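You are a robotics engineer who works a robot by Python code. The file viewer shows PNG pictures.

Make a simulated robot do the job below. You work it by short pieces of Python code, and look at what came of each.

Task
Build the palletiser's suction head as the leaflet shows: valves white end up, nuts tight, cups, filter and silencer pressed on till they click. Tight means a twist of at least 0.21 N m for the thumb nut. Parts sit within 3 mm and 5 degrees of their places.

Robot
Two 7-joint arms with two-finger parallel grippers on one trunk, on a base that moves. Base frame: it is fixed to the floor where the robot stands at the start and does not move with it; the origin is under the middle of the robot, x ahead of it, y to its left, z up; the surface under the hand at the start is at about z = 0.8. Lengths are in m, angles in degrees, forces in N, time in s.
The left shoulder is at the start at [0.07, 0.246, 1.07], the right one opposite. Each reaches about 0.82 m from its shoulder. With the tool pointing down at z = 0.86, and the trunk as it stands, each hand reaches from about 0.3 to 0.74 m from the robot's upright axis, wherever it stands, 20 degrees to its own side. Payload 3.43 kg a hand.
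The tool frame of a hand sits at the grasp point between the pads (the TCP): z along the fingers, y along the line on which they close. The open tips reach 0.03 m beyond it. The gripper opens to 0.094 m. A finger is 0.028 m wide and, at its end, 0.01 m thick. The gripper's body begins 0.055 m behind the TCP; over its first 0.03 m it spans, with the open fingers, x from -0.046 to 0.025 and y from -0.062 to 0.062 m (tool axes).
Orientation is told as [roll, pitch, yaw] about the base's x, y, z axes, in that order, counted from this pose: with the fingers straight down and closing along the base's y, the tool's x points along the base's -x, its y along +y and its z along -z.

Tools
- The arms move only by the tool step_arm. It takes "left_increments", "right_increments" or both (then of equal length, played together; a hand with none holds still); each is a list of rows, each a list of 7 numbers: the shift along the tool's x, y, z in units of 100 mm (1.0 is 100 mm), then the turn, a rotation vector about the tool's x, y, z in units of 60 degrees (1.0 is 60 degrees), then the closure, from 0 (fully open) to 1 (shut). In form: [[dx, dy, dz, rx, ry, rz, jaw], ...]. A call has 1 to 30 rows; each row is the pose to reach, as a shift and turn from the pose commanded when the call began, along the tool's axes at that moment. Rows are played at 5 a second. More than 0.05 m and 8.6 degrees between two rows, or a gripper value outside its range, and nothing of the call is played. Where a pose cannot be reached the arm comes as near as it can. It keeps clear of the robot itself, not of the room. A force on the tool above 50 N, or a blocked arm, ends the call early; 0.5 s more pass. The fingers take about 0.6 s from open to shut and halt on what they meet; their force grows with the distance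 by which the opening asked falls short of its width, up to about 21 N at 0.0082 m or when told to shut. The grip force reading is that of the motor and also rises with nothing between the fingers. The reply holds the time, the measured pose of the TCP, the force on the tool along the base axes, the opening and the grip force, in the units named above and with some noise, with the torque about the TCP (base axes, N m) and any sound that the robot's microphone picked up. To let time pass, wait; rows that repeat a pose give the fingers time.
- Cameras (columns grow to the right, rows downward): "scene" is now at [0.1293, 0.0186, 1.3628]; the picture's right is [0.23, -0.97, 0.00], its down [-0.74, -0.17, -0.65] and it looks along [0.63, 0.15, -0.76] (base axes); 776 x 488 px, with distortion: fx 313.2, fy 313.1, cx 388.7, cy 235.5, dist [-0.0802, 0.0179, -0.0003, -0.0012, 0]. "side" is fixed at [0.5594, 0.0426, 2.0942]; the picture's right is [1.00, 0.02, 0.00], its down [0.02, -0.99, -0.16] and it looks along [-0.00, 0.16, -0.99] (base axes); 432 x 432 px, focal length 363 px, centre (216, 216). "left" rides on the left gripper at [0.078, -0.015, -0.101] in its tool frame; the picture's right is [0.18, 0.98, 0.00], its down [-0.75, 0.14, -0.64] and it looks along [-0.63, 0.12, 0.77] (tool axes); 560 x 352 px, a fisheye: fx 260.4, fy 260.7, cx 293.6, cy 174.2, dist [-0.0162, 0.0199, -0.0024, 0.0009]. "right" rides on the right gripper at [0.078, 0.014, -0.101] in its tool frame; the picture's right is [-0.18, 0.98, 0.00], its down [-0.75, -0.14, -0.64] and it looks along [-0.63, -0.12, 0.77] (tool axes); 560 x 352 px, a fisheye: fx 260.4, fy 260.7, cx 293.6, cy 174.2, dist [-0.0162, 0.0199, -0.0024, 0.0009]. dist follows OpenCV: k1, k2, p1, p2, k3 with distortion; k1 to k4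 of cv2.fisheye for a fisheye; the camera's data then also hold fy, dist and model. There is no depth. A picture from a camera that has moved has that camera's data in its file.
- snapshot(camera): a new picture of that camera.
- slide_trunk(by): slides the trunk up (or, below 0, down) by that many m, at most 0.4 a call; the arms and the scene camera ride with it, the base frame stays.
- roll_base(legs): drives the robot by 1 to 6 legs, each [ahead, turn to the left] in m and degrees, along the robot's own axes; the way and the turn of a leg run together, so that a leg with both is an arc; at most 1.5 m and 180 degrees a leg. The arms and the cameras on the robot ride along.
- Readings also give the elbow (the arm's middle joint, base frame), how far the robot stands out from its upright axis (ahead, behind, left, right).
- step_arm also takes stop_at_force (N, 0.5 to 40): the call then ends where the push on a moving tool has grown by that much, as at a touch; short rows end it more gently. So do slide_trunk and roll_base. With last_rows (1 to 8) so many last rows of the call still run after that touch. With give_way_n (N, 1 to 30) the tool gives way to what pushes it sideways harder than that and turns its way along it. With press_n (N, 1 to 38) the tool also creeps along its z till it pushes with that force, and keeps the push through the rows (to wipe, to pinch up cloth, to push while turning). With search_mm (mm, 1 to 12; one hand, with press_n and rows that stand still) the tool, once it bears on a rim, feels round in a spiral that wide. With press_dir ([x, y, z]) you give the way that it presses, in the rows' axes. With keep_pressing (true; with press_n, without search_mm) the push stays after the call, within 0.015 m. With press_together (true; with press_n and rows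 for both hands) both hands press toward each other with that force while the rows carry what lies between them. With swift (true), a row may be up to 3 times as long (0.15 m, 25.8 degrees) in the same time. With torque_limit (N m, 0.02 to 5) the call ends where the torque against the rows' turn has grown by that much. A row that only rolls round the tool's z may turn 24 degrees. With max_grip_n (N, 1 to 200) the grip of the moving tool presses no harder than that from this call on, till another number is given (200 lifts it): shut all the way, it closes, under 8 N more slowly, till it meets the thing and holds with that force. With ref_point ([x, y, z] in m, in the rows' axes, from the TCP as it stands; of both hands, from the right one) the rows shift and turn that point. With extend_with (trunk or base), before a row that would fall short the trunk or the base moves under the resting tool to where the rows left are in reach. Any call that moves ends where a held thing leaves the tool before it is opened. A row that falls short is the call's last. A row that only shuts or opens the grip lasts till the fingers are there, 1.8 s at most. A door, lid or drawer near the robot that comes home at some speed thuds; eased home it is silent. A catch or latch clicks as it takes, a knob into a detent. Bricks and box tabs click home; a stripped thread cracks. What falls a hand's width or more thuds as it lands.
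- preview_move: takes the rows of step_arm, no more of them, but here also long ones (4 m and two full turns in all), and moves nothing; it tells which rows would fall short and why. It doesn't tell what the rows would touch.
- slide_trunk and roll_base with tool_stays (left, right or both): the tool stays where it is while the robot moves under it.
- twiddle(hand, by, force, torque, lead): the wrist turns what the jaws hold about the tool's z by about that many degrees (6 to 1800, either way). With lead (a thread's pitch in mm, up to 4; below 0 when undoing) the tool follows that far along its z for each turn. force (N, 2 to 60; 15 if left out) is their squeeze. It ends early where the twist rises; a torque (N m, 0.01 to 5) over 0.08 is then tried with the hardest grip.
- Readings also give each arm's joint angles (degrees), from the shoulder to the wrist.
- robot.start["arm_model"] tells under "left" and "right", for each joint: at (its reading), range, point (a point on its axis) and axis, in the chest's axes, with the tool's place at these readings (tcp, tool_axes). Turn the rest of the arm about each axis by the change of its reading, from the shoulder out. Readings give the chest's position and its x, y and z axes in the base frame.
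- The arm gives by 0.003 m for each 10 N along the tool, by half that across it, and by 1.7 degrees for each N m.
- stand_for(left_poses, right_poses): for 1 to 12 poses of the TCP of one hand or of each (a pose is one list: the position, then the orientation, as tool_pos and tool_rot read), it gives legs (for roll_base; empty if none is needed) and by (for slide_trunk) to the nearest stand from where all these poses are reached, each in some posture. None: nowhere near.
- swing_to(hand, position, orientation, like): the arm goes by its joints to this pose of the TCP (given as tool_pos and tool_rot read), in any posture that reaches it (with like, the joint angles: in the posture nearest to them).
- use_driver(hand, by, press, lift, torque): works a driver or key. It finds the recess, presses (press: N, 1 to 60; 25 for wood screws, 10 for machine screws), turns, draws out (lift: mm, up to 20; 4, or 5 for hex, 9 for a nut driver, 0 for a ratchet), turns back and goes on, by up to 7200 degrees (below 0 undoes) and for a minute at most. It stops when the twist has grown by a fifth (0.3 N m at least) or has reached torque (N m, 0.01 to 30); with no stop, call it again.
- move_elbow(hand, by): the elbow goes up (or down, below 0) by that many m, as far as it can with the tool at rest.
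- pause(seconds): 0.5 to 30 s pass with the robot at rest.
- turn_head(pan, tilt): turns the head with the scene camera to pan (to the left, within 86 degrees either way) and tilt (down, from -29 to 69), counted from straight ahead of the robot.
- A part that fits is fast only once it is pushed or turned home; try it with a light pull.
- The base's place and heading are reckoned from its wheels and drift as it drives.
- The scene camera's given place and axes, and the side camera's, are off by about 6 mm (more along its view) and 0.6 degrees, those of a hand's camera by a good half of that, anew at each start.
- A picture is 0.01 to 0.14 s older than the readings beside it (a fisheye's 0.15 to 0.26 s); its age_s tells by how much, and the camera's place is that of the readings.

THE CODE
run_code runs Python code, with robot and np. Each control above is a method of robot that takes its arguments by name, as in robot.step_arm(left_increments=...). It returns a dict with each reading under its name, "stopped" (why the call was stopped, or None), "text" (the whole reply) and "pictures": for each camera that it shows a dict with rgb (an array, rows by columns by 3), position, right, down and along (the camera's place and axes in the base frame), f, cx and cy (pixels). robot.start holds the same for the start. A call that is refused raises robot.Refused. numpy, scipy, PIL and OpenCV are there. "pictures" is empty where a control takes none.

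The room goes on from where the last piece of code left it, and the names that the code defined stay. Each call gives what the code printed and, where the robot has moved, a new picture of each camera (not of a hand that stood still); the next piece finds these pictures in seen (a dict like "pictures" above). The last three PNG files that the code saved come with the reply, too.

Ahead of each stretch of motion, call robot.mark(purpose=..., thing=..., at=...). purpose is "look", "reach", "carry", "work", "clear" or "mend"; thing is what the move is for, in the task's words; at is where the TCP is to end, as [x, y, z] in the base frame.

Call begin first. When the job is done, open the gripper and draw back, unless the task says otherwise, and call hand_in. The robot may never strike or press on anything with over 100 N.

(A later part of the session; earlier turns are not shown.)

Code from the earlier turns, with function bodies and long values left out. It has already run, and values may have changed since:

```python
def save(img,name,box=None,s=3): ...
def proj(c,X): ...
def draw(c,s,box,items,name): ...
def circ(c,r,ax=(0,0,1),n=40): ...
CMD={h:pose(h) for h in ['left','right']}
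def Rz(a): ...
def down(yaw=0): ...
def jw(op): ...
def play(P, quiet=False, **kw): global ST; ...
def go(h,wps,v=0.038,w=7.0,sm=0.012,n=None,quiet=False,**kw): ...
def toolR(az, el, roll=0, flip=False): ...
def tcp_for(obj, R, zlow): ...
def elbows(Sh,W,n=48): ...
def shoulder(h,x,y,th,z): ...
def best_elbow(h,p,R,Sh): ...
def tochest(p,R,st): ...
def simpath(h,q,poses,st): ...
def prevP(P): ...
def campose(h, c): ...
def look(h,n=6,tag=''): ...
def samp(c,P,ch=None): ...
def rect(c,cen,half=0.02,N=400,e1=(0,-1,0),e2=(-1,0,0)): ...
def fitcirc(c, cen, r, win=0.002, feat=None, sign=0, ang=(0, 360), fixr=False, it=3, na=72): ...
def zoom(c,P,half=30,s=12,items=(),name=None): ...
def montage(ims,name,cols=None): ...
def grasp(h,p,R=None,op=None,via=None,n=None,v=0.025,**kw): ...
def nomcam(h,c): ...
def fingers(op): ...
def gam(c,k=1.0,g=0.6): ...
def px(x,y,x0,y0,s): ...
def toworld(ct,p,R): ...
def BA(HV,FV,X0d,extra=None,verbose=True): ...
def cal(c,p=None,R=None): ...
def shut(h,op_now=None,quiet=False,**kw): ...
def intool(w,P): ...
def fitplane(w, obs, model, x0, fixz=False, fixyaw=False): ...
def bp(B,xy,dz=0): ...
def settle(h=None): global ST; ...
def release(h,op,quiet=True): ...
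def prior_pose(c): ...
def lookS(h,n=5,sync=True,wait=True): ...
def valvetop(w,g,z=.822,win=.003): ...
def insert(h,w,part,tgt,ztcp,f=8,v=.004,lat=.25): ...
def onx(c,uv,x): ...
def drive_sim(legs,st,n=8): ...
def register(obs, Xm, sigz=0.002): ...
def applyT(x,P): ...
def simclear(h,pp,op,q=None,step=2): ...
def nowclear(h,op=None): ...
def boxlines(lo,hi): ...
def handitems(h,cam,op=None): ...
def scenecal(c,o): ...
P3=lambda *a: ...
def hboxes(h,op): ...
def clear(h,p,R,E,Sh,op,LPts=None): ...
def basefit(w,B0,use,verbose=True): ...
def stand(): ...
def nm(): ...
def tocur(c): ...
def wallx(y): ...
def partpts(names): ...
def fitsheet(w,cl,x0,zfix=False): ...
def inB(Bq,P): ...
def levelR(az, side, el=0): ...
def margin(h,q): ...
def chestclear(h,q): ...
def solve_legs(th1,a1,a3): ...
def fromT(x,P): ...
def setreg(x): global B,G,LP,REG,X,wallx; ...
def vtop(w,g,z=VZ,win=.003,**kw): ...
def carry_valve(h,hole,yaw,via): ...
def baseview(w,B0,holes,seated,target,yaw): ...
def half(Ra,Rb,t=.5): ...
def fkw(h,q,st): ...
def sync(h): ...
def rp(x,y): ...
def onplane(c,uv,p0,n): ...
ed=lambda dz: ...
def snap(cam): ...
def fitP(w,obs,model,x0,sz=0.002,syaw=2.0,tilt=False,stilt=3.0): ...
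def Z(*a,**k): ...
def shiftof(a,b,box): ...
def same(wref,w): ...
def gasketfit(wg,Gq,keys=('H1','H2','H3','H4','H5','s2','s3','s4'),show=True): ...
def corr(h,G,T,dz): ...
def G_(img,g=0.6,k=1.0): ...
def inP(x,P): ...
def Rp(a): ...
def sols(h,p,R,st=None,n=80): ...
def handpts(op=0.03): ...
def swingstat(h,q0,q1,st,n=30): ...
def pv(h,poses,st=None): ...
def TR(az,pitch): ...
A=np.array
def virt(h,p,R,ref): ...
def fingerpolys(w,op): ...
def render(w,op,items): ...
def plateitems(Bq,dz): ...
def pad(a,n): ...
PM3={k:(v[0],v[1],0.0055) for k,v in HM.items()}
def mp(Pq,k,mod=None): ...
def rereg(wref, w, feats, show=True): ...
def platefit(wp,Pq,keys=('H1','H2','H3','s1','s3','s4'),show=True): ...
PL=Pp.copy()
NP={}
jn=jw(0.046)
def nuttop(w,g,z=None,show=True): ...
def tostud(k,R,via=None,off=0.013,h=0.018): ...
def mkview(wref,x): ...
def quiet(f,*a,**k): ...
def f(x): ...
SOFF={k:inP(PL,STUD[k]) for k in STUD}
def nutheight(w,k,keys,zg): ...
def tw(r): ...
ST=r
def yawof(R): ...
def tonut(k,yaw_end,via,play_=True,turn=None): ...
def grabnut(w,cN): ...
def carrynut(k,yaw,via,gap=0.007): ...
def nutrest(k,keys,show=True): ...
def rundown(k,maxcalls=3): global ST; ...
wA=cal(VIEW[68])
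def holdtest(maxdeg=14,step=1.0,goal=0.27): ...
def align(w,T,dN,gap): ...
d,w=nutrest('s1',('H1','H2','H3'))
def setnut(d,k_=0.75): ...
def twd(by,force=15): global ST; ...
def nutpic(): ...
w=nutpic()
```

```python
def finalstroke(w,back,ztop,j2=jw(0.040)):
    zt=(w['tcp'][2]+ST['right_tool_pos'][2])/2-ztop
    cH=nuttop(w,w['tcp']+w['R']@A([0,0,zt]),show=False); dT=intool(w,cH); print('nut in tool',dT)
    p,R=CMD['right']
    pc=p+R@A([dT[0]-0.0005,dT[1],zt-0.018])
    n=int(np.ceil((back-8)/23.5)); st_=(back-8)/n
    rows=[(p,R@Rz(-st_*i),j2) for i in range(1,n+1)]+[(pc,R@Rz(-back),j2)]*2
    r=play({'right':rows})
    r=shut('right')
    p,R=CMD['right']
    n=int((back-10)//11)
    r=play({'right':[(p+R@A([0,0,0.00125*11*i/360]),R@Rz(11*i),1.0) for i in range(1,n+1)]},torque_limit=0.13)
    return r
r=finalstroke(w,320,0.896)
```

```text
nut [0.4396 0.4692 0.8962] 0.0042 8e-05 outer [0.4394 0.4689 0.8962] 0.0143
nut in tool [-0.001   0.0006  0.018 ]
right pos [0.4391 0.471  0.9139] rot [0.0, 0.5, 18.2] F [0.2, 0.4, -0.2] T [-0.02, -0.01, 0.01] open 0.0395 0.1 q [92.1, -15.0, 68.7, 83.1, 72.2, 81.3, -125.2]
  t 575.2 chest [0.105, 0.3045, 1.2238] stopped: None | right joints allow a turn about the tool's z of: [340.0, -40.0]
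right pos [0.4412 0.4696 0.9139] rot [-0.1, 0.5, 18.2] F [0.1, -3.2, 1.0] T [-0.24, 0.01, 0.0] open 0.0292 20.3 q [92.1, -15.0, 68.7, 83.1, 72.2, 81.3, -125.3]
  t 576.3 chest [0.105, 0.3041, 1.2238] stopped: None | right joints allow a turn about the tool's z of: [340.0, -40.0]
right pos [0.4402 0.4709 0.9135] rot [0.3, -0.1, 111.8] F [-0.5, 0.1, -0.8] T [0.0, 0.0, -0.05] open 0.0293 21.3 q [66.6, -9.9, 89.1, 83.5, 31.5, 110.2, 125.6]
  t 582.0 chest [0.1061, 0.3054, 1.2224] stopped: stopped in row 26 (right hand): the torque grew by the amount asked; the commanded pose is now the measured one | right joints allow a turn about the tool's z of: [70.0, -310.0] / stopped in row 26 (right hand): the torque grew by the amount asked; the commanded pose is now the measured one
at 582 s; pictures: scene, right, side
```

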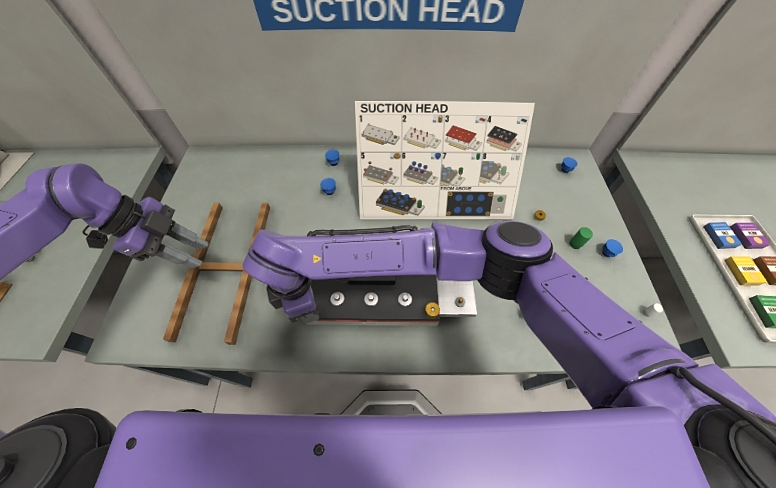

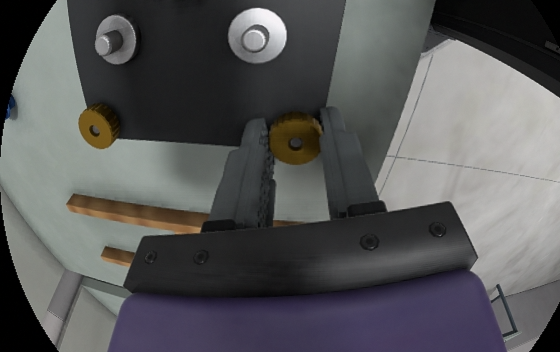

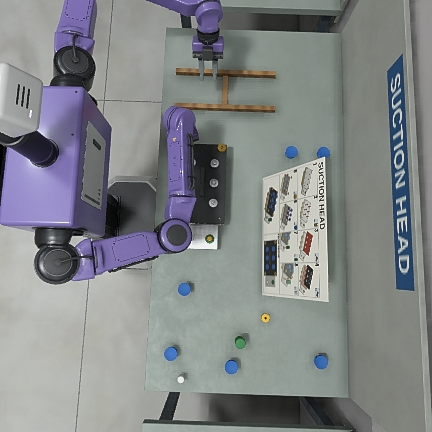

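```python
def tighten(maxdeg=44,goal=0.30):
    p,R=CMD['right']; t0=ST['right_ft_torque'][2]
    r=play({'right':[(p,R@Rz(2*i),1.0) for i in range(1,int(maxdeg/2)+1)]},torque_limit=round(goal-min(max(t0,-0.05),0.05),2))
    return r
r=tighten()
holdtest(6,1.0)
```

```text
right pos [0.4406 0.4704 0.9135] rot [0.3, -0.1, 81.7] F [0.4, -0.9, 0.4] T [0.02, 0.06, -0.13] open 0.0283 19.7 q [62.3, -9.8, 92.6, 83.7, 24.1, 114.9, 151.7]
  t 586.9 chest [0.1062, 0.3052, 1.2224] stopped: stopped in row 17 (right hand): the torque grew by the amount asked; the commanded pose is now the measured one | right joints allow a turn about the tool's z of: [40.0, -340.0] / stopped in row 17 (right hand): the torque grew by the amount asked; the commanded pose is now the measured one
1.0 [0.3, -0.1, 81.7] [0.04, 0.07, 0.17] 0.0287 [-0.1, -0.9, 0.2] []
2.0 [0.3, -0.2, 80.9] [0.01, -0.04, 0.34] 0.0288 [-0.4, 2.9, 0.0] []
at 588 s; pictures: scene, right, side
```

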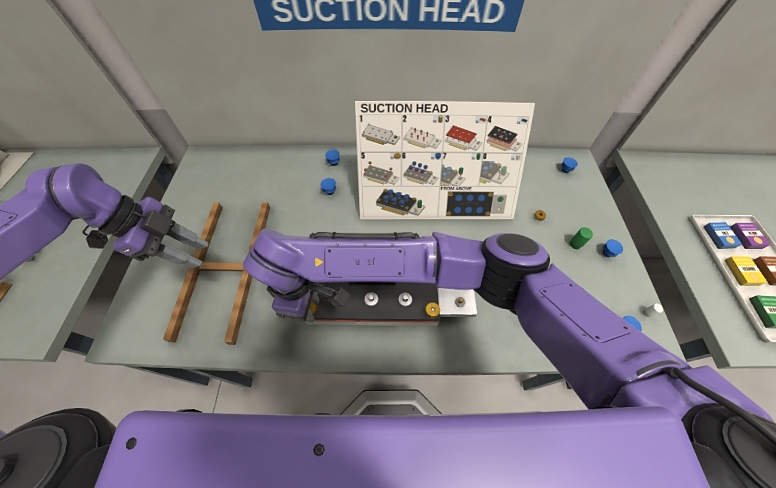

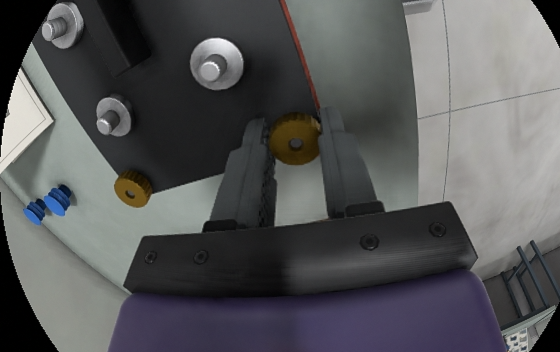

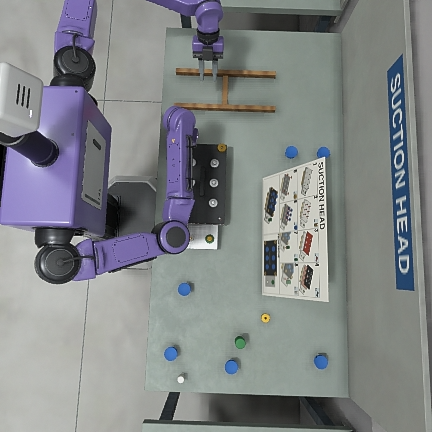

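```python
pp=tonut('N3',95,[(0.55,0.25,0.965),(0.66,-0.05,0.95),(0.715,-0.108,0.915)])
print(len(pp))
simclear('right',pp+[(A([0.7245,-0.113,0.834]),down(95),jn)],0.046,step=2)
print(pv('right',[(q[0],q[1]) for q in pp[::3]]+[(A([0.7245,-0.113,0.834]),down(95)),(A([0.71,-0.10,0.92]),down(100)),(A([0.5634,0.2196,0.95]),down(178)),(A([0.5634,0.2196,0.912]),down(178))]))
```

```text
21
0 [0.441 0.47  0.926] [ 64. -10.  94.  85.  24. 117. 153.] 0.0 [0.426 0.135 1.099] [('fing_tab', 0.126), ('rail_tab', 0.181), ('bulge_tab', 0.182)]
2 [0.458 0.434 0.96 ] [ 68.  -3.  96.  92.  27. 120. 150.] 0.0 [0.442 0.101 1.117] [('fing_tab', 0.16), ('rail_tab', 0.215), ('bulge_tab', 0.215)]
4 [0.492 0.367 0.962] [ 69.  10.  98. 100.  29. 120. 144.] 0.0 [0.446 0.035 1.121] [('fing_tab', 0.162), ('rail_tab', 0.217), ('bulge_tab', 0.217)]
6 [0.526 0.299 0.964] [ 70.  22.  99. 104.  32. 118. 136.] 0.0 [ 0.437 -0.024  1.129] [('fing_tab', 0.164), ('tip_leaf', 0.205), ('fing_leaf', 0.215)]
8 [0.557 0.23  0.964] [ 70.  33. 101. 106.  36. 115. 127.] 0.0 [ 0.419 -0.075  1.139] [('fing_tab', 0.164), ('tip_leaf', 0.176), ('fing_leaf', 0.187)]
10 [0.583 0.159 0.96 ] [ 70.  43. 102. 105.  39. 112. 117.] 0.0 [ 0.393 -0.118  1.148] [('tip_leaf', 0.151), ('fing_tab', 0.161), ('fing_leaf', 0.161)]
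12 [0.609 0.088 0.957] [ 70.  50. 102. 101.  42. 109. 106.] 0.0 [ 0.37  -0.147  1.157] [('tip_leaf', 0.125), ('fing_leaf', 0.136), ('rail_leaf', 0.157)]
14 [0.636 0.017 0.953] [ 70.  55. 103.  94.  45. 106.  93.] 0.0 [ 0.353 -0.163  1.165] [('tip_leaf', 0.099), ('fing_leaf', 0.109), ('rail_leaf', 0.13)]
16 [ 0.664 -0.052  0.947] [ 71.  56. 102.  82.  48. 103.  81.] 0.0 [ 0.35  -0.167  1.169] [('tip_leaf', 0.071), ('fing_leaf', 0.082), ('rail_leaf', 0.103)]
18 [ 0.71  -0.102  0.917] [ 71.  47. 102.  60.  50.  98.  67.] 0.0 [ 0.38  -0.137  1.159] [('tip_leaf', 0.052), ('fing_leaf', 0.055), ('rail_leaf', 0.061)]
20 [ 0.725 -0.113  0.876] [ 69.  41. 102.  46.  52.  93.  62.] 0.0 [ 0.398 -0.11   1.142] [('bulge_leaf', 0.042), ('rail_leaf', 0.049), ('body_leaf', 0.05)]
21 [ 0.724 -0.113  0.834] [ 65.  36. 103.  38.  53.  88.  60.] 0.0 [ 0.405 -0.089  1.124] [('bulge_leaf', 0.029), ('fing_tab', 0.034), ('body_leaf', 0.044)]
every row is in reach
at 588 s; pictures: scene, side
```

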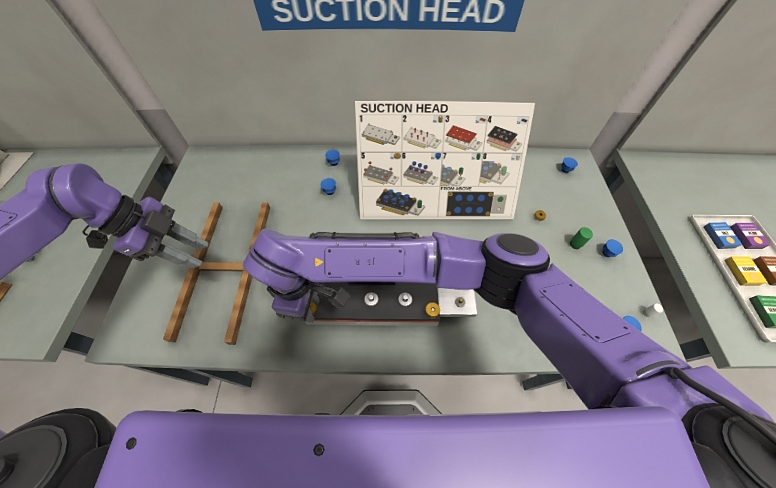

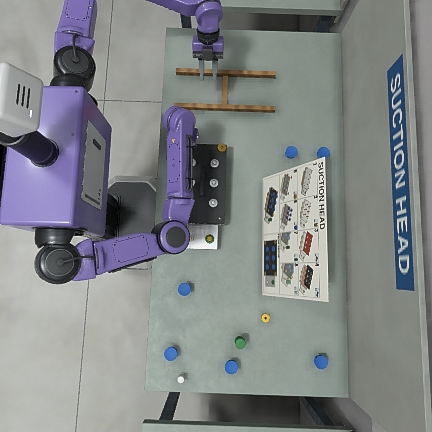

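```python
robot.mark(purpose='reach',thing='thumb nut',at=[0.7245,-0.113,0.834])
r=release('right',0.046)
pp=tonut('N3',95,[(0.55,0.25,0.965),(0.66,-0.05,0.95),(0.715,-0.108,0.915)])
r=play({'right':pp})
w=lookS('right',n=6)
cN=nuttop(w,NP['N3'],show=True); print(intool(w,cN))
wN3=w
dN,wgrip=grabnut(w,cN)
```

```text
right pos [ 0.7263 -0.1125  0.8745] rot [-0.2, 0.0, 95.2] F [-0.6, -0.4, 0.0] T [-0.02, 0.01, -0.01] open 0.0455 0.1 q [69.3, 40.1, 100.9, 45.3, 53.3, 92.0, 61.8]
  t 593.4 chest [0.1062, 0.3049, 1.2225] stopped: None | right joints allow a turn about the tool's z of: [120.0, -230.0]
view 80 right cam-tcp [ 0.7251 -0.1114  0.875 ] [-0.18 -0.02 95.16] cmd [ 0.7245 -0.113   0.876 ] meas [ 0.7266 -0.1122  0.8745]
nut [ 0.7247 -0.1128  0.8157] 0.0043 0.00011 outer [ 0.7245 -0.1136  0.8157] 0.0145
[0.0009 0.0015 0.059 ]
right pos [ 0.7261 -0.1127  0.8352] rot [-0.2, 0.0, 95.2] F [-0.3, 0.0, 0.1] T [0.03, 0.01, -0.04] open 0.0455 0.0 q [66.2, 35.3, 101.6, 36.9, 55.0, 86.8, 60.1]
  t 595.5 chest [0.1063, 0.305, 1.2225] stopped: None | right joints allow a turn about the tool's z of: [120.0, -230.0]
right pos [ 0.7262 -0.1125  0.8351] rot [-0.2, 0.0, 95.2] F [0.4, 0.8, 0.2] T [-0.04, 0.0, 0.04] open 0.0288 21.0 q [66.2, 35.1, 101.6, 36.7, 55.0, 86.9, 60.1]
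  t 596.8 chest [0.1062, 0.305, 1.2225] stopped: None | right joints allow a turn about the tool's z of: [120.0, -230.0]
view 81 right cam-tcp [ 0.7253 -0.1124  0.8352] [-0.01 -0.07 95.13] cmd [ 0.7246 -0.1128  0.8344] meas [ 0.7262 -0.1125  0.8351]
nut [ 0.7259 -0.1128  0.8157] 0.0044 8e-05 outer [ 0.7252 -0.1154  0.8157] 0.0158
in hand [ 0.0003 -0.0001  0.0194]
at 597 s; pictures: scene, right, side, p075.png, p076.png
```

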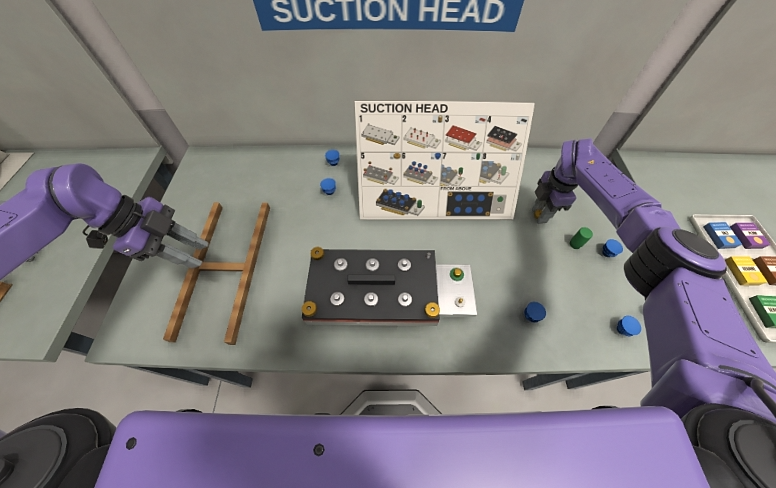

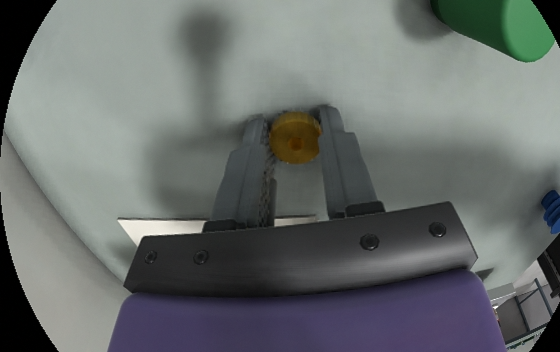

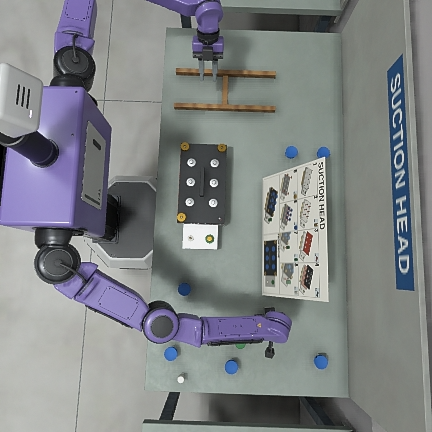

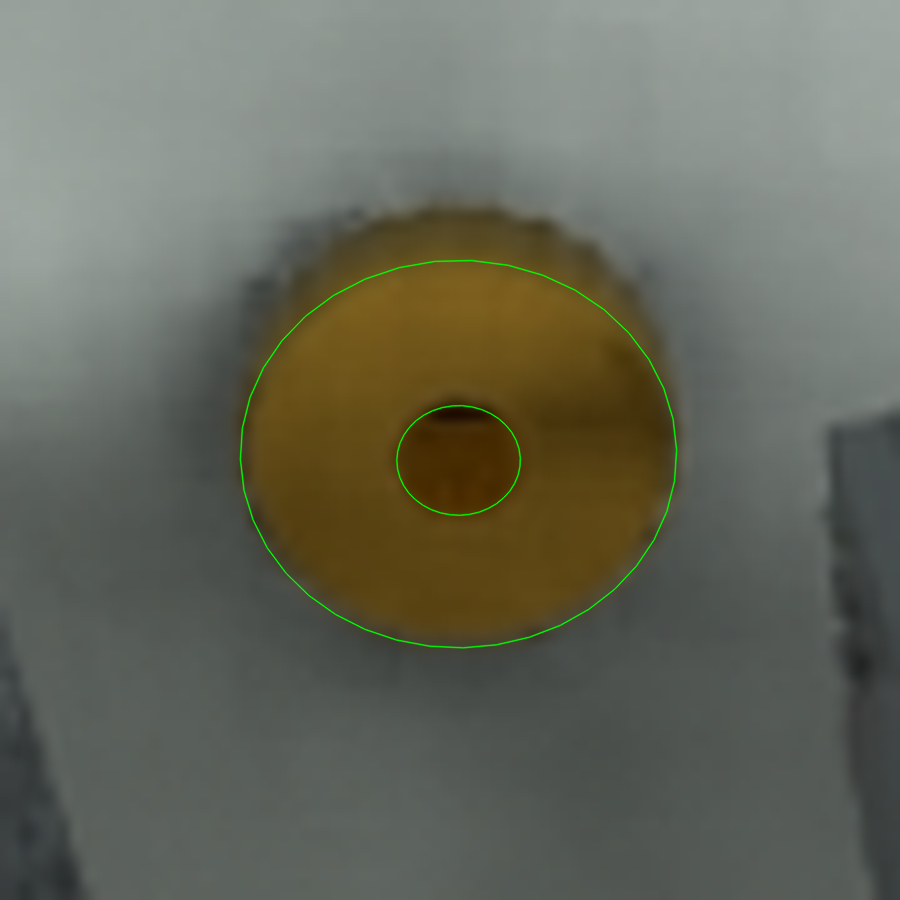

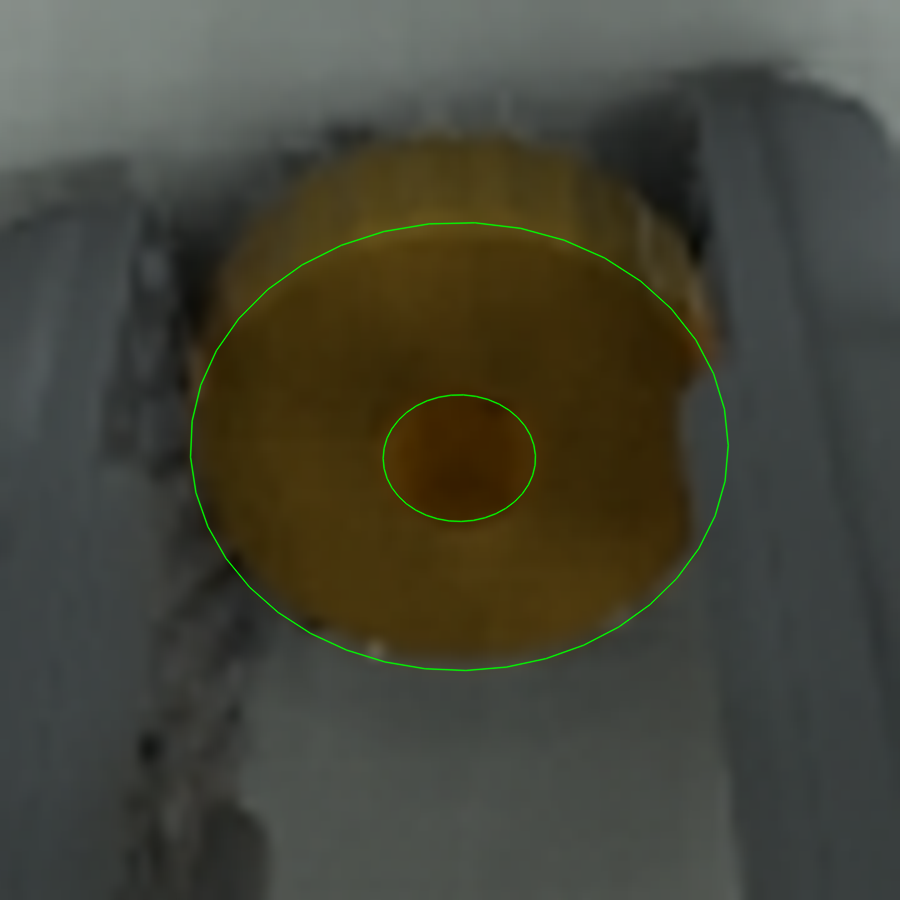

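```python
r=carrynut('s4',178,[(0.70,-0.10,0.915),(0.64,-0.02,0.95),(0.575,0.18,0.96)],gap=0.007)
w=lookS('right',n=8)
save(G_(w['rgb'],0.7),nm(),None,2)
```

```text
right pos [0.5618 0.2166 0.9345] rot [0.0, 0.0, 178.2] F [-0.1, -0.5, -0.3] T [-0.01, 0.0, -0.03] open 0.0288 20.9 q [75.3, 34.9, 90.3, 104.4, 44.1, 102.8, 39.4]
  t 600.3 chest [0.1053, 0.3047, 1.2241] stopped: None | right joints allow a turn about the tool's z of: [190.0, -220.0]
view 82 right cam-tcp [0.5617 0.2169 0.9353] [  0.06   0.1  178.24] cmd [0.563  0.2195 0.9349] meas [0.5619 0.2167 0.9345]
at 601 s; pictures: scene, right, side, p077.png
```

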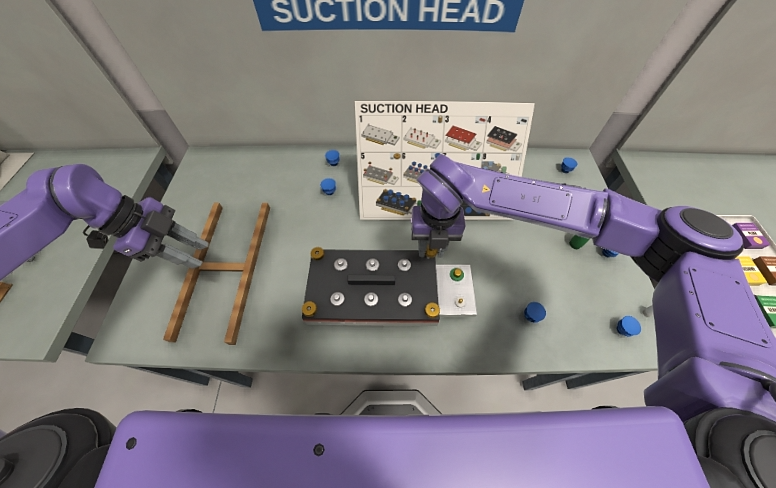

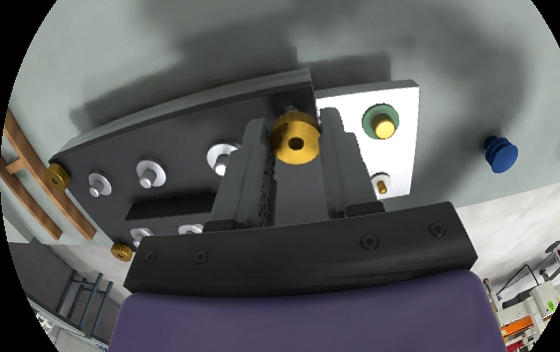

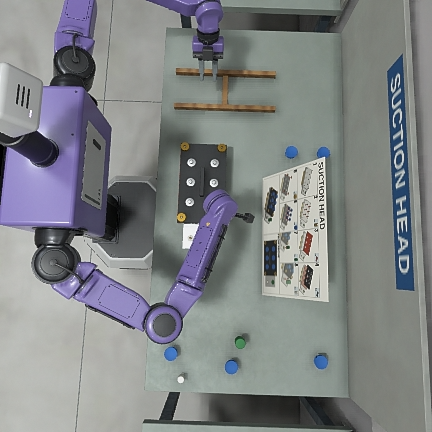

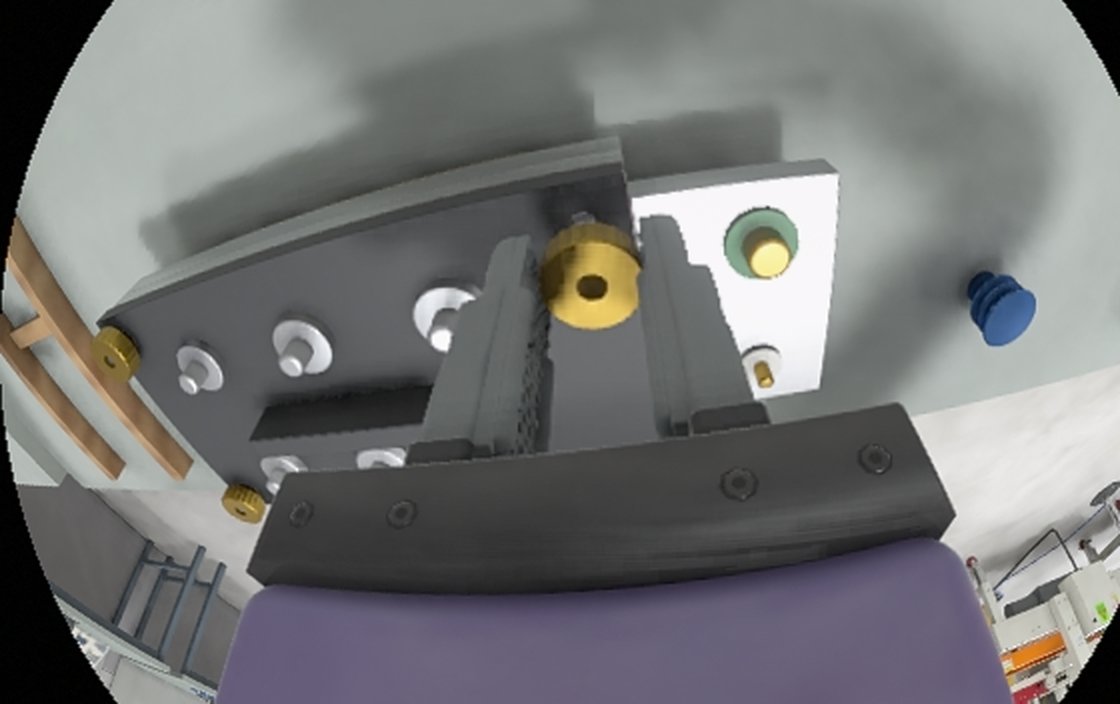

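```python
def platefit2(w,Pq,spec):
    o={}
    for it in range(2):
        for k,ang in spec.items():
            g=mp(Pq,k)
            c,r_,e=fitcirc(w,g,0.0141,win=(0.004 if it==0 else 0.0015),feat=(0,1,1),sign=0,ang=ang,fixr=(ang!=(0,360))); o[k]=proj(w,c)
            if it: print(k,np.round(c-g,4),round(r_,4),round(e,5))
        x,res=fitP(w,o,PM3,Pq,sz=0.002,syaw=0.3); Pq=x[:4]
    print(np.round(x,4),res.ravel()); return Pq
Pf=platefit2(w,PL,{'H4':(0,360),'H5':(0,360),'H6':(-20,130)})
Tt=bp(Pf,SOFF['s4'][:2],0.0144)
cH=nuttop(w,w['tcp']+w['R']@dN,show=False); print('in hand',intool(w,cH))
d=align(w,Tt,intool(w,cH),0)-CMD['right'][0]; print('rest',np.round(d,4))
it=[(circ(mp(Pf,k),0.0141),(0,255,0),'l') for k in ('H5','H6')]+[(circ(Tt-[0,0,0.0144],0.004),(255,0,0),'l'),(A([bp(Pf,(a,-b),0) for a,b in ((.05,.14),(.08,.14),(.08,.11))]),(255,255,0),'l')]
draw({**w,'rgb':G_(w['rgb'],0.6)},7,(130,60,340,200),it,nm())
```

```text
H4 [ 0.     -0.0001  0.    ] 0.0142 0.0002
H5 [0. 0. 0.] 0.0142 0.00011
H6 [-0.0001 -0.      0.    ] 0.0141 7e-05
[ 0.5016  0.3447  0.8795 -1.3215 -0.     -0.    ] [-0.04  0.01  0.06  0.01 -0.02 -0.02]
nut [0.5621 0.2167 0.9155] 0.0043 8e-05 outer [0.5623 0.217  0.9155] 0.014
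in hand [0.0003 0.     0.0194]
rest [ 0.0008  0.0021 -0.0056]
at 601 s; pictures: p078.png
```

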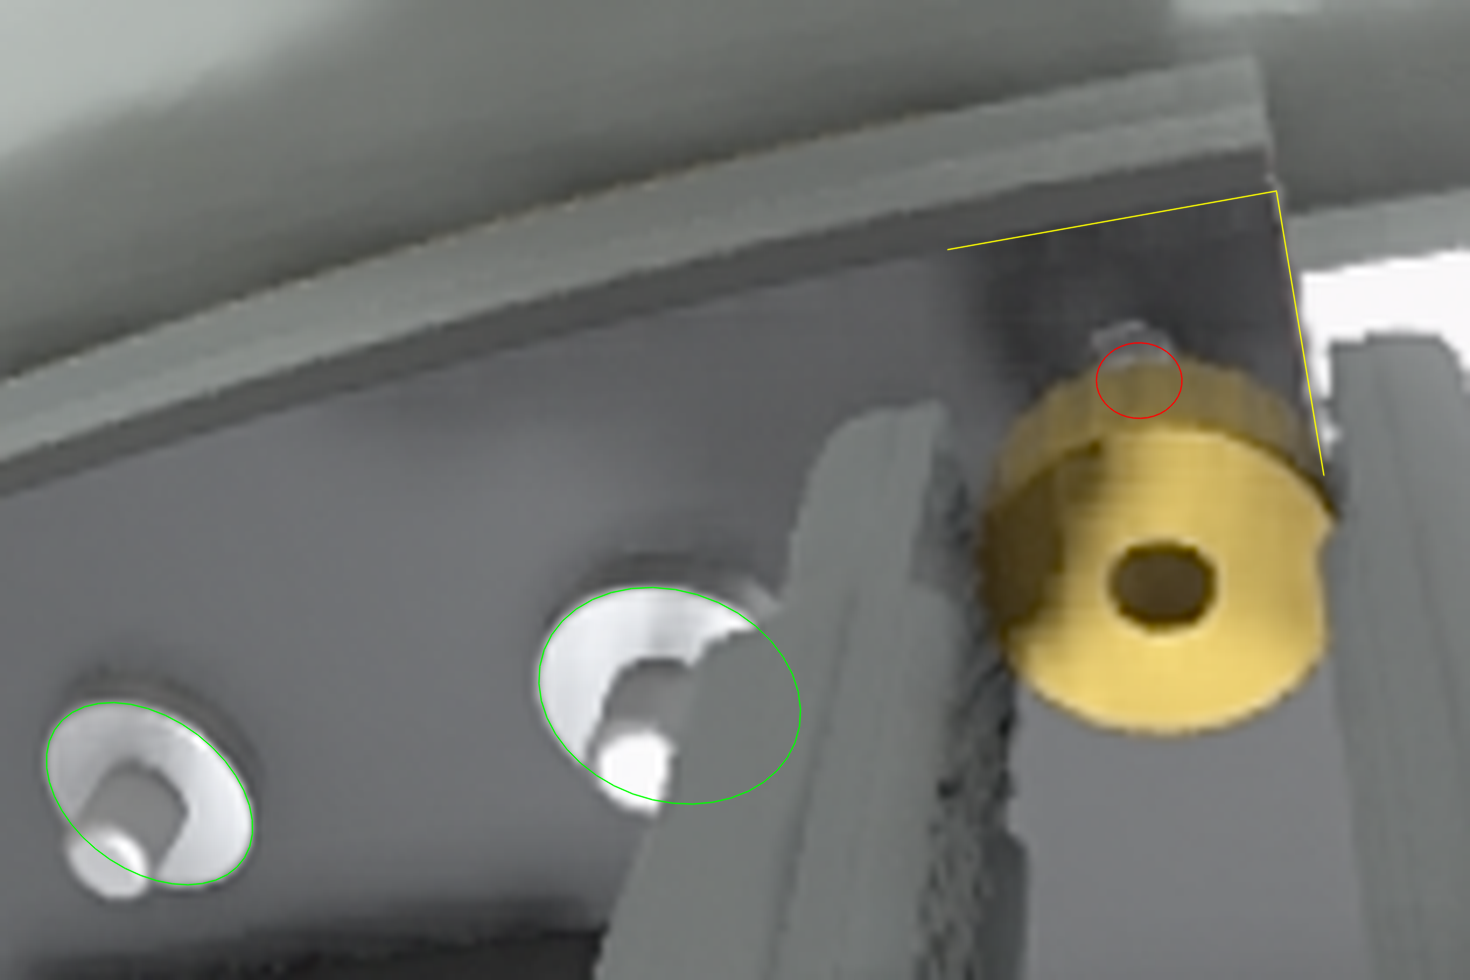

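```python
dep=setnut(A([0.0005,0.002,d[2]]),1.0)
w=lookS('right',n=6)
Pf=quiet(platefit2,w,PL,{'H4':(0,360),'H5':(0,360),'H6':(-20,130)})
Tt=bp(Pf,SOFF['s4'][:2],0.0144)
cH=nuttop(w,w['tcp']+w['R']@dN,show=False); print('in hand',intool(w,cH))
d2=align(w,Tt,intool(w,cH),0)-CMD['right'][0]; print('rest',np.round(d2,4),ST['right_mean force'])
```

```text
right pos [0.5628 0.22   0.9275] rot [0.1, 0.0, 178.2] F [-1.2, -1.4, -1.3] T [-0.06, 0.01, -0.01] open 0.0287 20.8 q [74.8, 34.0, 89.8, 103.3, 43.9, 102.1, 39.8]
  t 603.4 chest [0.1057, 0.3048, 1.224] stopped: stopped in row 10 (right hand): the force on the tool changed by as much as was asked; the commanded pose now lies on the row's line, as far along as the tool got | right joints allow a turn about the tool's z of: [200.0, -220.0] / stopped in row 10 (right hand): the force on the tool changed by as much as was asked; the commanded pose now lies on the row's line, as far along as the tool got
depth on stud 1.4 mm [-1.2, -1.4, -1.3]
view 83 right cam-tcp [0.5622 0.2193 0.9288] [  0.19   0.21 178.21] cmd [0.5628 0.22   0.9275] meas [0.5636 0.22   0.9279]
nut [0.5633 0.2196 0.9089] 0.0043 8e-05 outer [0.5634 0.2199 0.9089] 0.0142
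in hand [0.0004 0.     0.0194]
rest [-0.0004 -0.0007  0.0009] [0.22, -2.02, -1.39]
at 604 s; pictures: scene, right, side
```

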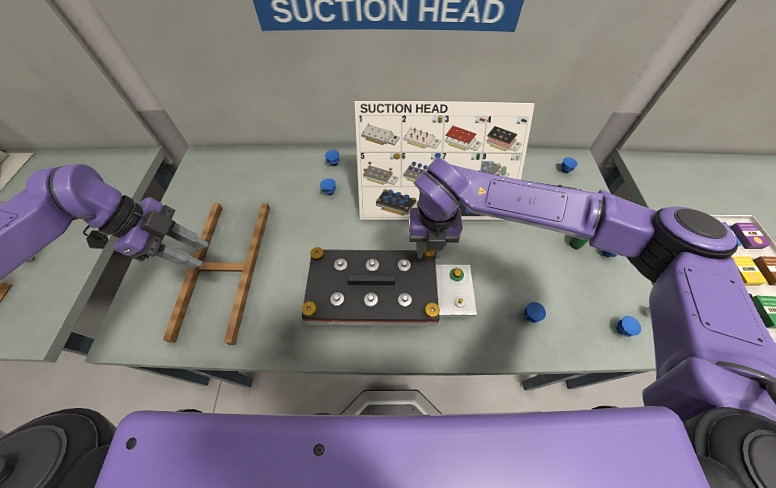

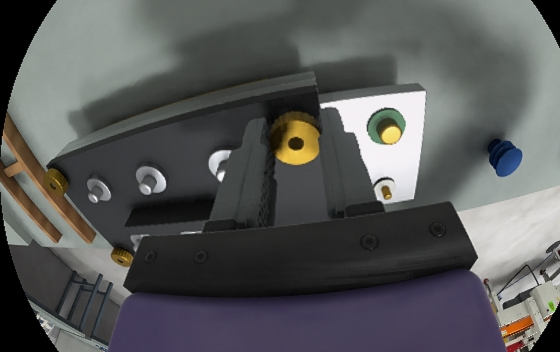

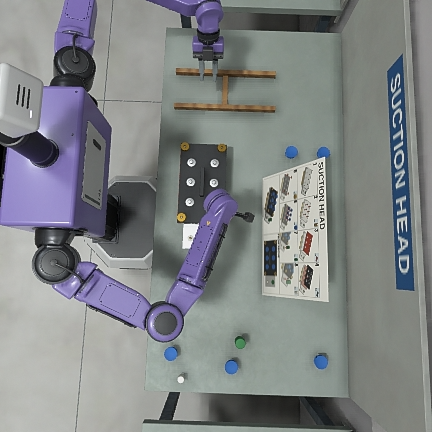

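```python
p,R=CMD['right']; z0=ST['right_tool_pos'][2]
p1=p+[-0.0002,-0.0009,0]
r=go('right',[(p1,R,1.0),(p1+[0,0,-0.012],R,1.0)],v=0.0015,sm=0.0005,stop_at_force=9)
print(z0-ST['right_tool_pos'][2])
```

```text
right pos [0.5637 0.2182 0.9196] rot [0.1, 0.2, 178.2] F [0.3, -2.4, 6.8] T [-0.04, 0.1, 0.0] open 0.0285 20.9 q [74.0, 33.9, 89.5, 102.9, 43.5, 101.0, 40.0]
  t 606.3 chest [0.1046, 0.3035, 1.2239] stopped: None | right joints allow a turn about the tool's z of: [200.0, -220.0]
0.008299999999999974
at 606 s; pictures: scene, right, side
```

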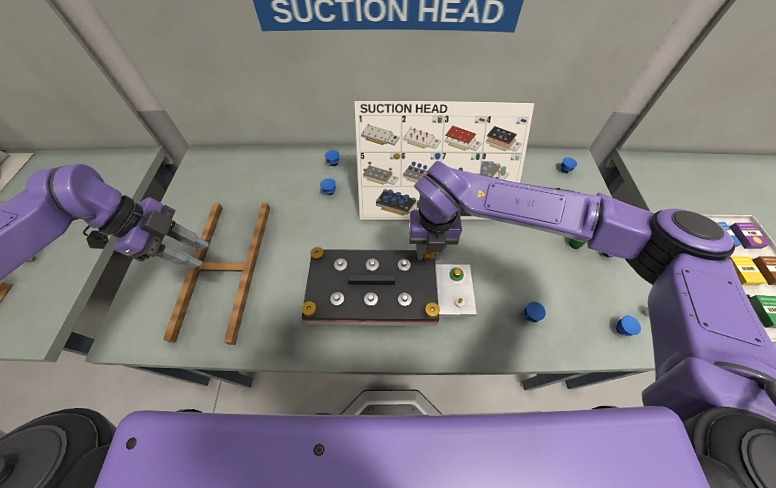

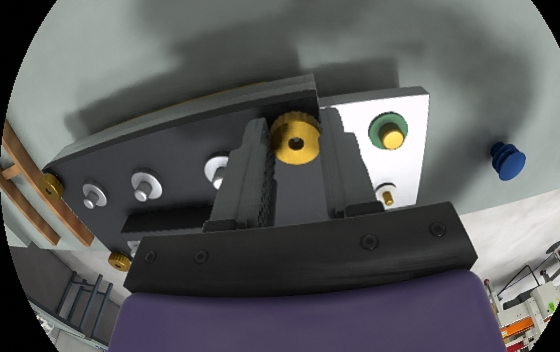

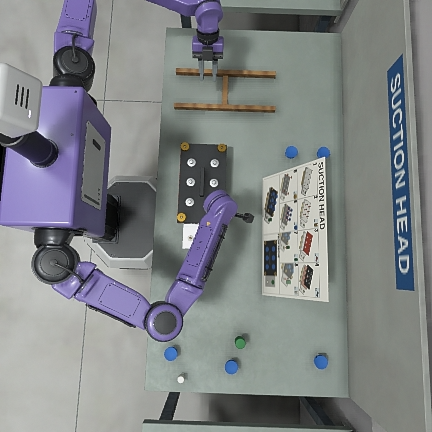

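```python
robot.mark(purpose='work',thing='thumb nut',at=[0.563,0.219,0.913])
r=twd(1200)
w=nutpic()
print(r['text'][-300:])
```

```text
665.3 [0.5618, 0.2177, 0.9178] [-0.3, 0.7, -2.1] 0.0449 [34.5, 19.0, 134.7, 102.4, -19.7, 147.5, 173.6] | fingers rolled: 1080.0 ; strokes: 7
view 84 right cam-tcp [0.5619 0.2175 0.9182] [-0.15  0.9  -2.2 ] cmd [0.5618 0.2177 0.9178] meas [0.5618 0.2177 0.9178]
l left (down, up): [-0.804, 0.036]
robot x, y, heading: [0.1073, 0.3044, -0.5]
stands out: [0.51, 0.272, 0.596, 0.393]
chest position: [0.1055, 0.3035, 1.2249]
chest axes: [[1.0, -0.0071, -0.0001], [0.0071, 1.0, 0.0], [0.0001, 0.0, 1.0]]
head pan, tilt: [-0.1, 58.0]
fingers rolled: 1080.0
strokes: 7
at 665 s; pictures: scene, right, side, p079.png
```

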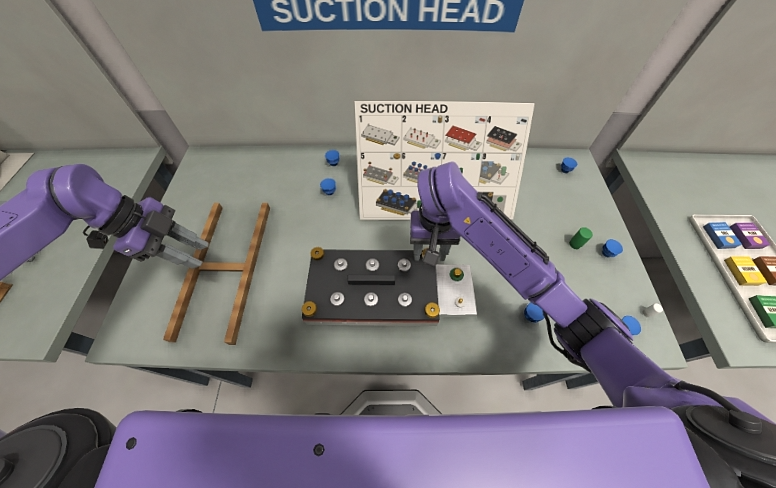

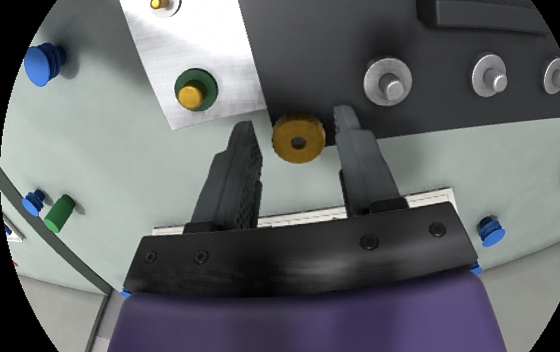

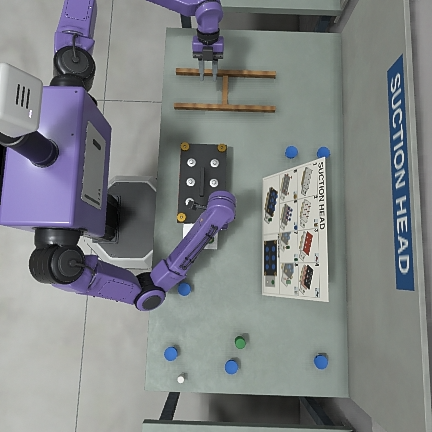

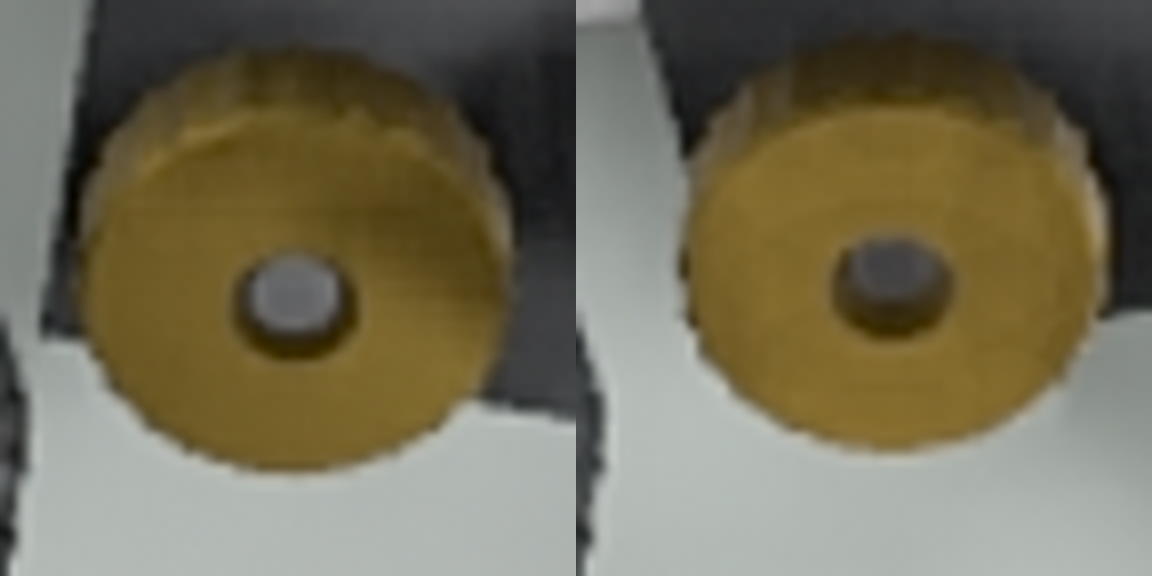

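```python
def stroke(back,fwd,w=None,ztop=None,step=11,j2=jw(0.040)):
    p,R=CMD['right']; pc=p
    if w is not None:
        zt=(w['tcp'][2]+ST['right_tool_pos'][2])/2-ztop
        cH=nuttop(w,w['tcp']+w['R']@A([0,0,zt]),show=False); dT=intool(w,cH); print('nut in tool',dT)
        pc=p+R@A([dT[0]-0.0005,dT[1],zt-0.018])
    n=int(np.ceil((back-6)/23.5)); st_=(back-6)/n
    Re=down(yawof(R)+back)
    rows=[(p,R@Rz(-st_*i),j2) for i in range(1,n+1)]+[(pc,Re,j2)]*2
    r=play({'right':rows})
    r=shut('right')
    p,R=CMD['right']
    n=int(fwd//step)
    if step>8.6: rows=[(p,R@Rz(step*i),1.0) for i in range(1,n+1)]
    r=play({'right':rows},torque_limit=0.13)
    return r
r=stroke(290,220,w,0.8965,step=22)
```

```text
nut [0.5623 0.2187 0.8966] 0.0042 8e-05 outer [0.5619 0.2189 0.8966] 0.0143
nut in tool [-0.0007  0.0011  0.0214]
right pos [0.5633 0.2181 0.9141] rot [0.1, -0.1, -71.8] F [0.6, 0.8, 0.5] T [-0.05, 0.0, 0.0] open 0.0398 0.1 q [74.6, 33.8, 87.9, 102.5, 44.5, 99.2, -69.0]
  t 668.6 chest [0.106, 0.3034, 1.225] stopped: None | right joints allow a turn about the tool's z of: [310.0, -110.0]
right pos [0.5625 0.2186 0.9158] rot [0.0, -0.2, -71.8] F [-0.6, -0.3, -0.5] T [0.02, 0.01, 0.03] open 0.0288 20.6 q [74.6, 33.7, 87.8, 102.5, 44.5, 99.3, -69.1]
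  t 669.8 chest [0.1058, 0.3034, 1.225] stopped: None | right joints allow a turn about the tool's z of: [310.0, -110.0]
right pos [0.5636 0.2191 0.9139] rot [-0.1, 0.2, 68.1] F [-1.3, -2.8, 0.3] T [-0.12, 0.02, 0.04] open 0.0288 20.5 q [43.0, 25.8, 123.6, 102.5, 1.5, 132.4, 121.5]
  t 672.4 chest [0.1056, 0.3031, 1.2247] stopped: None | right joints allow a turn about the tool's z of: [90.0, -330.0]
at 672 s; pictures: scene, right, side
```

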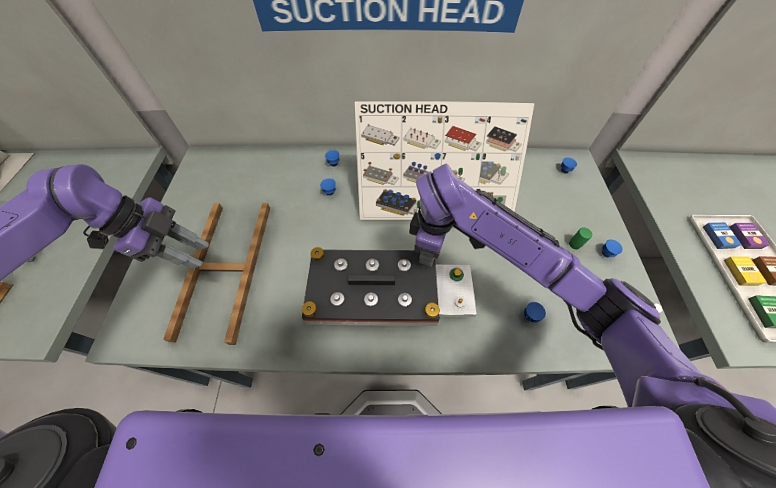

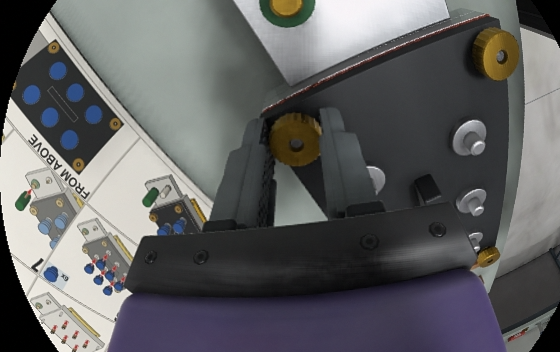

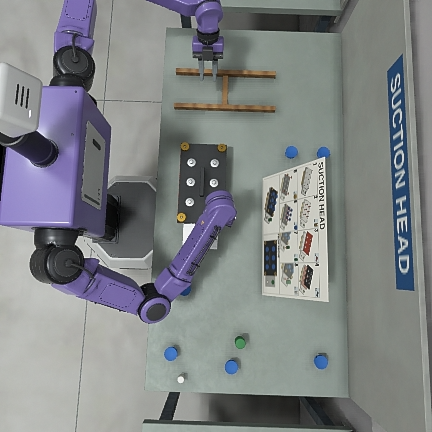

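```python
r=release('right',0.040)
p,R=CMD['right']; CMD['right']=(p,R)
r=stroke(275,242,None,None,step=11)
print(r['stopped'])
```

```text
right pos [0.5638 0.2215 0.9147] rot [0.0, 0.1, -16.7] F [-0.8, -1.1, -0.2] T [-0.01, 0.0, -0.03] open 0.0402 0.0 q [81.6, 33.1, 80.1, 102.3, 52.3, 92.5, -120.3]
  t 676.2 chest [0.1061, 0.3035, 1.2245] stopped: None | right joints allow a turn about the tool's z of: [360.0, -60.0]
right pos [0.5622 0.2182 0.9136] rot [0.0, -0.1, -17.1] F [-1.3, -2.1, -0.2] T [0.0, 0.03, -0.01] open 0.0289 20.1 q [81.7, 33.2, 80.0, 102.5, 52.1, 92.6, -119.8]
  t 677.3 chest [0.1058, 0.3033, 1.2246] stopped: None | right joints allow a turn about the tool's z of: [360.0, -60.0]
right pos [0.5621 0.2184 0.9131] rot [0.1, -0.1, -171.6] F [0.1, -0.2, -1.2] T [-0.02, -0.05, -0.23] open 0.0289 20.1 q [61.7, 32.8, 102.5, 102.6, 29.8, 111.9, 21.5]
  t 680.9 chest [0.106, 0.3044, 1.2231] stopped: stopped in row 16 (right hand): the torque grew by the amount asked; the commanded pose is now the measured one | right joints allow a turn about the tool's z of: [210.0, -210.0] / stopped in row 16 (right hand): the torque grew by the amount asked; the commanded pose is now the measured one
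stopped in row 16 (right hand): the torque grew by the amount asked; the commanded pose is now the measured one
at 681 s; pictures: scene, right, side
```

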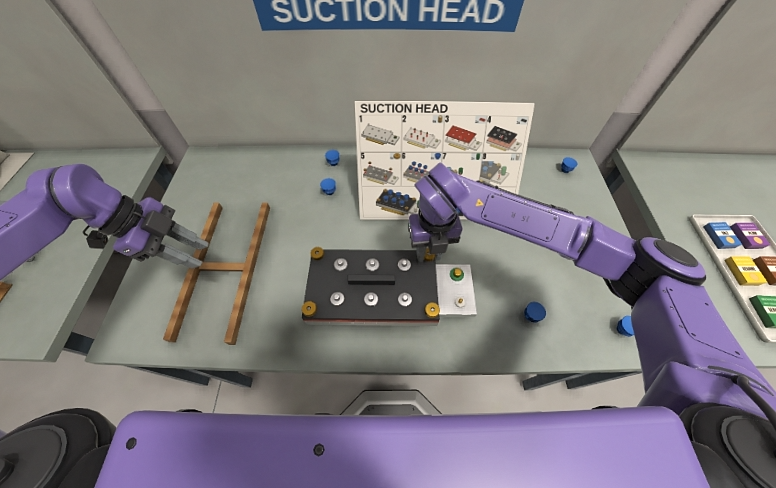

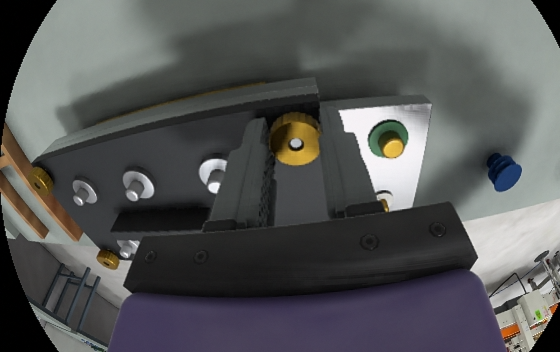

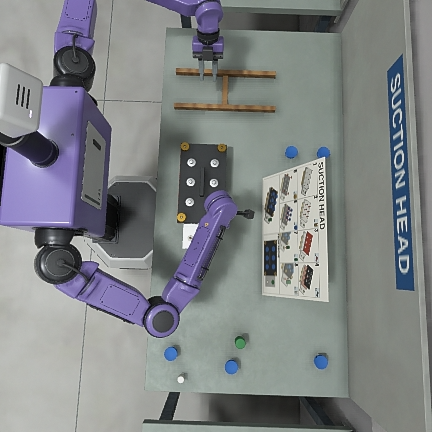

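```python
p,R=CMD['right']
r=play({'right':[(p,R@Rz(1.5*i),1.0) for i in range(1,27)]},torque_limit=0.5)
tz=holdtest(8,1.0)
```

```text
right pos [0.5623 0.2188 0.9138] rot [0.1, 0.1, 151.2] F [0.0, 0.3, 1.1] T [0.02, 0.04, 0.3] open 0.0289 20.7 q [56.9, 31.7, 107.9, 102.6, 23.6, 116.8, 54.5]
  t 688.1 chest [0.1057, 0.3044, 1.223] stopped: None | right joints allow a turn about the tool's z of: [170.0, -250.0]
1.0 [0.1, -0.1, 150.2] [-0.04, -0.03, 0.31] 0.0289 [0.3, -0.4, 0.7] []
at 689 s; pictures: scene, right, side
```

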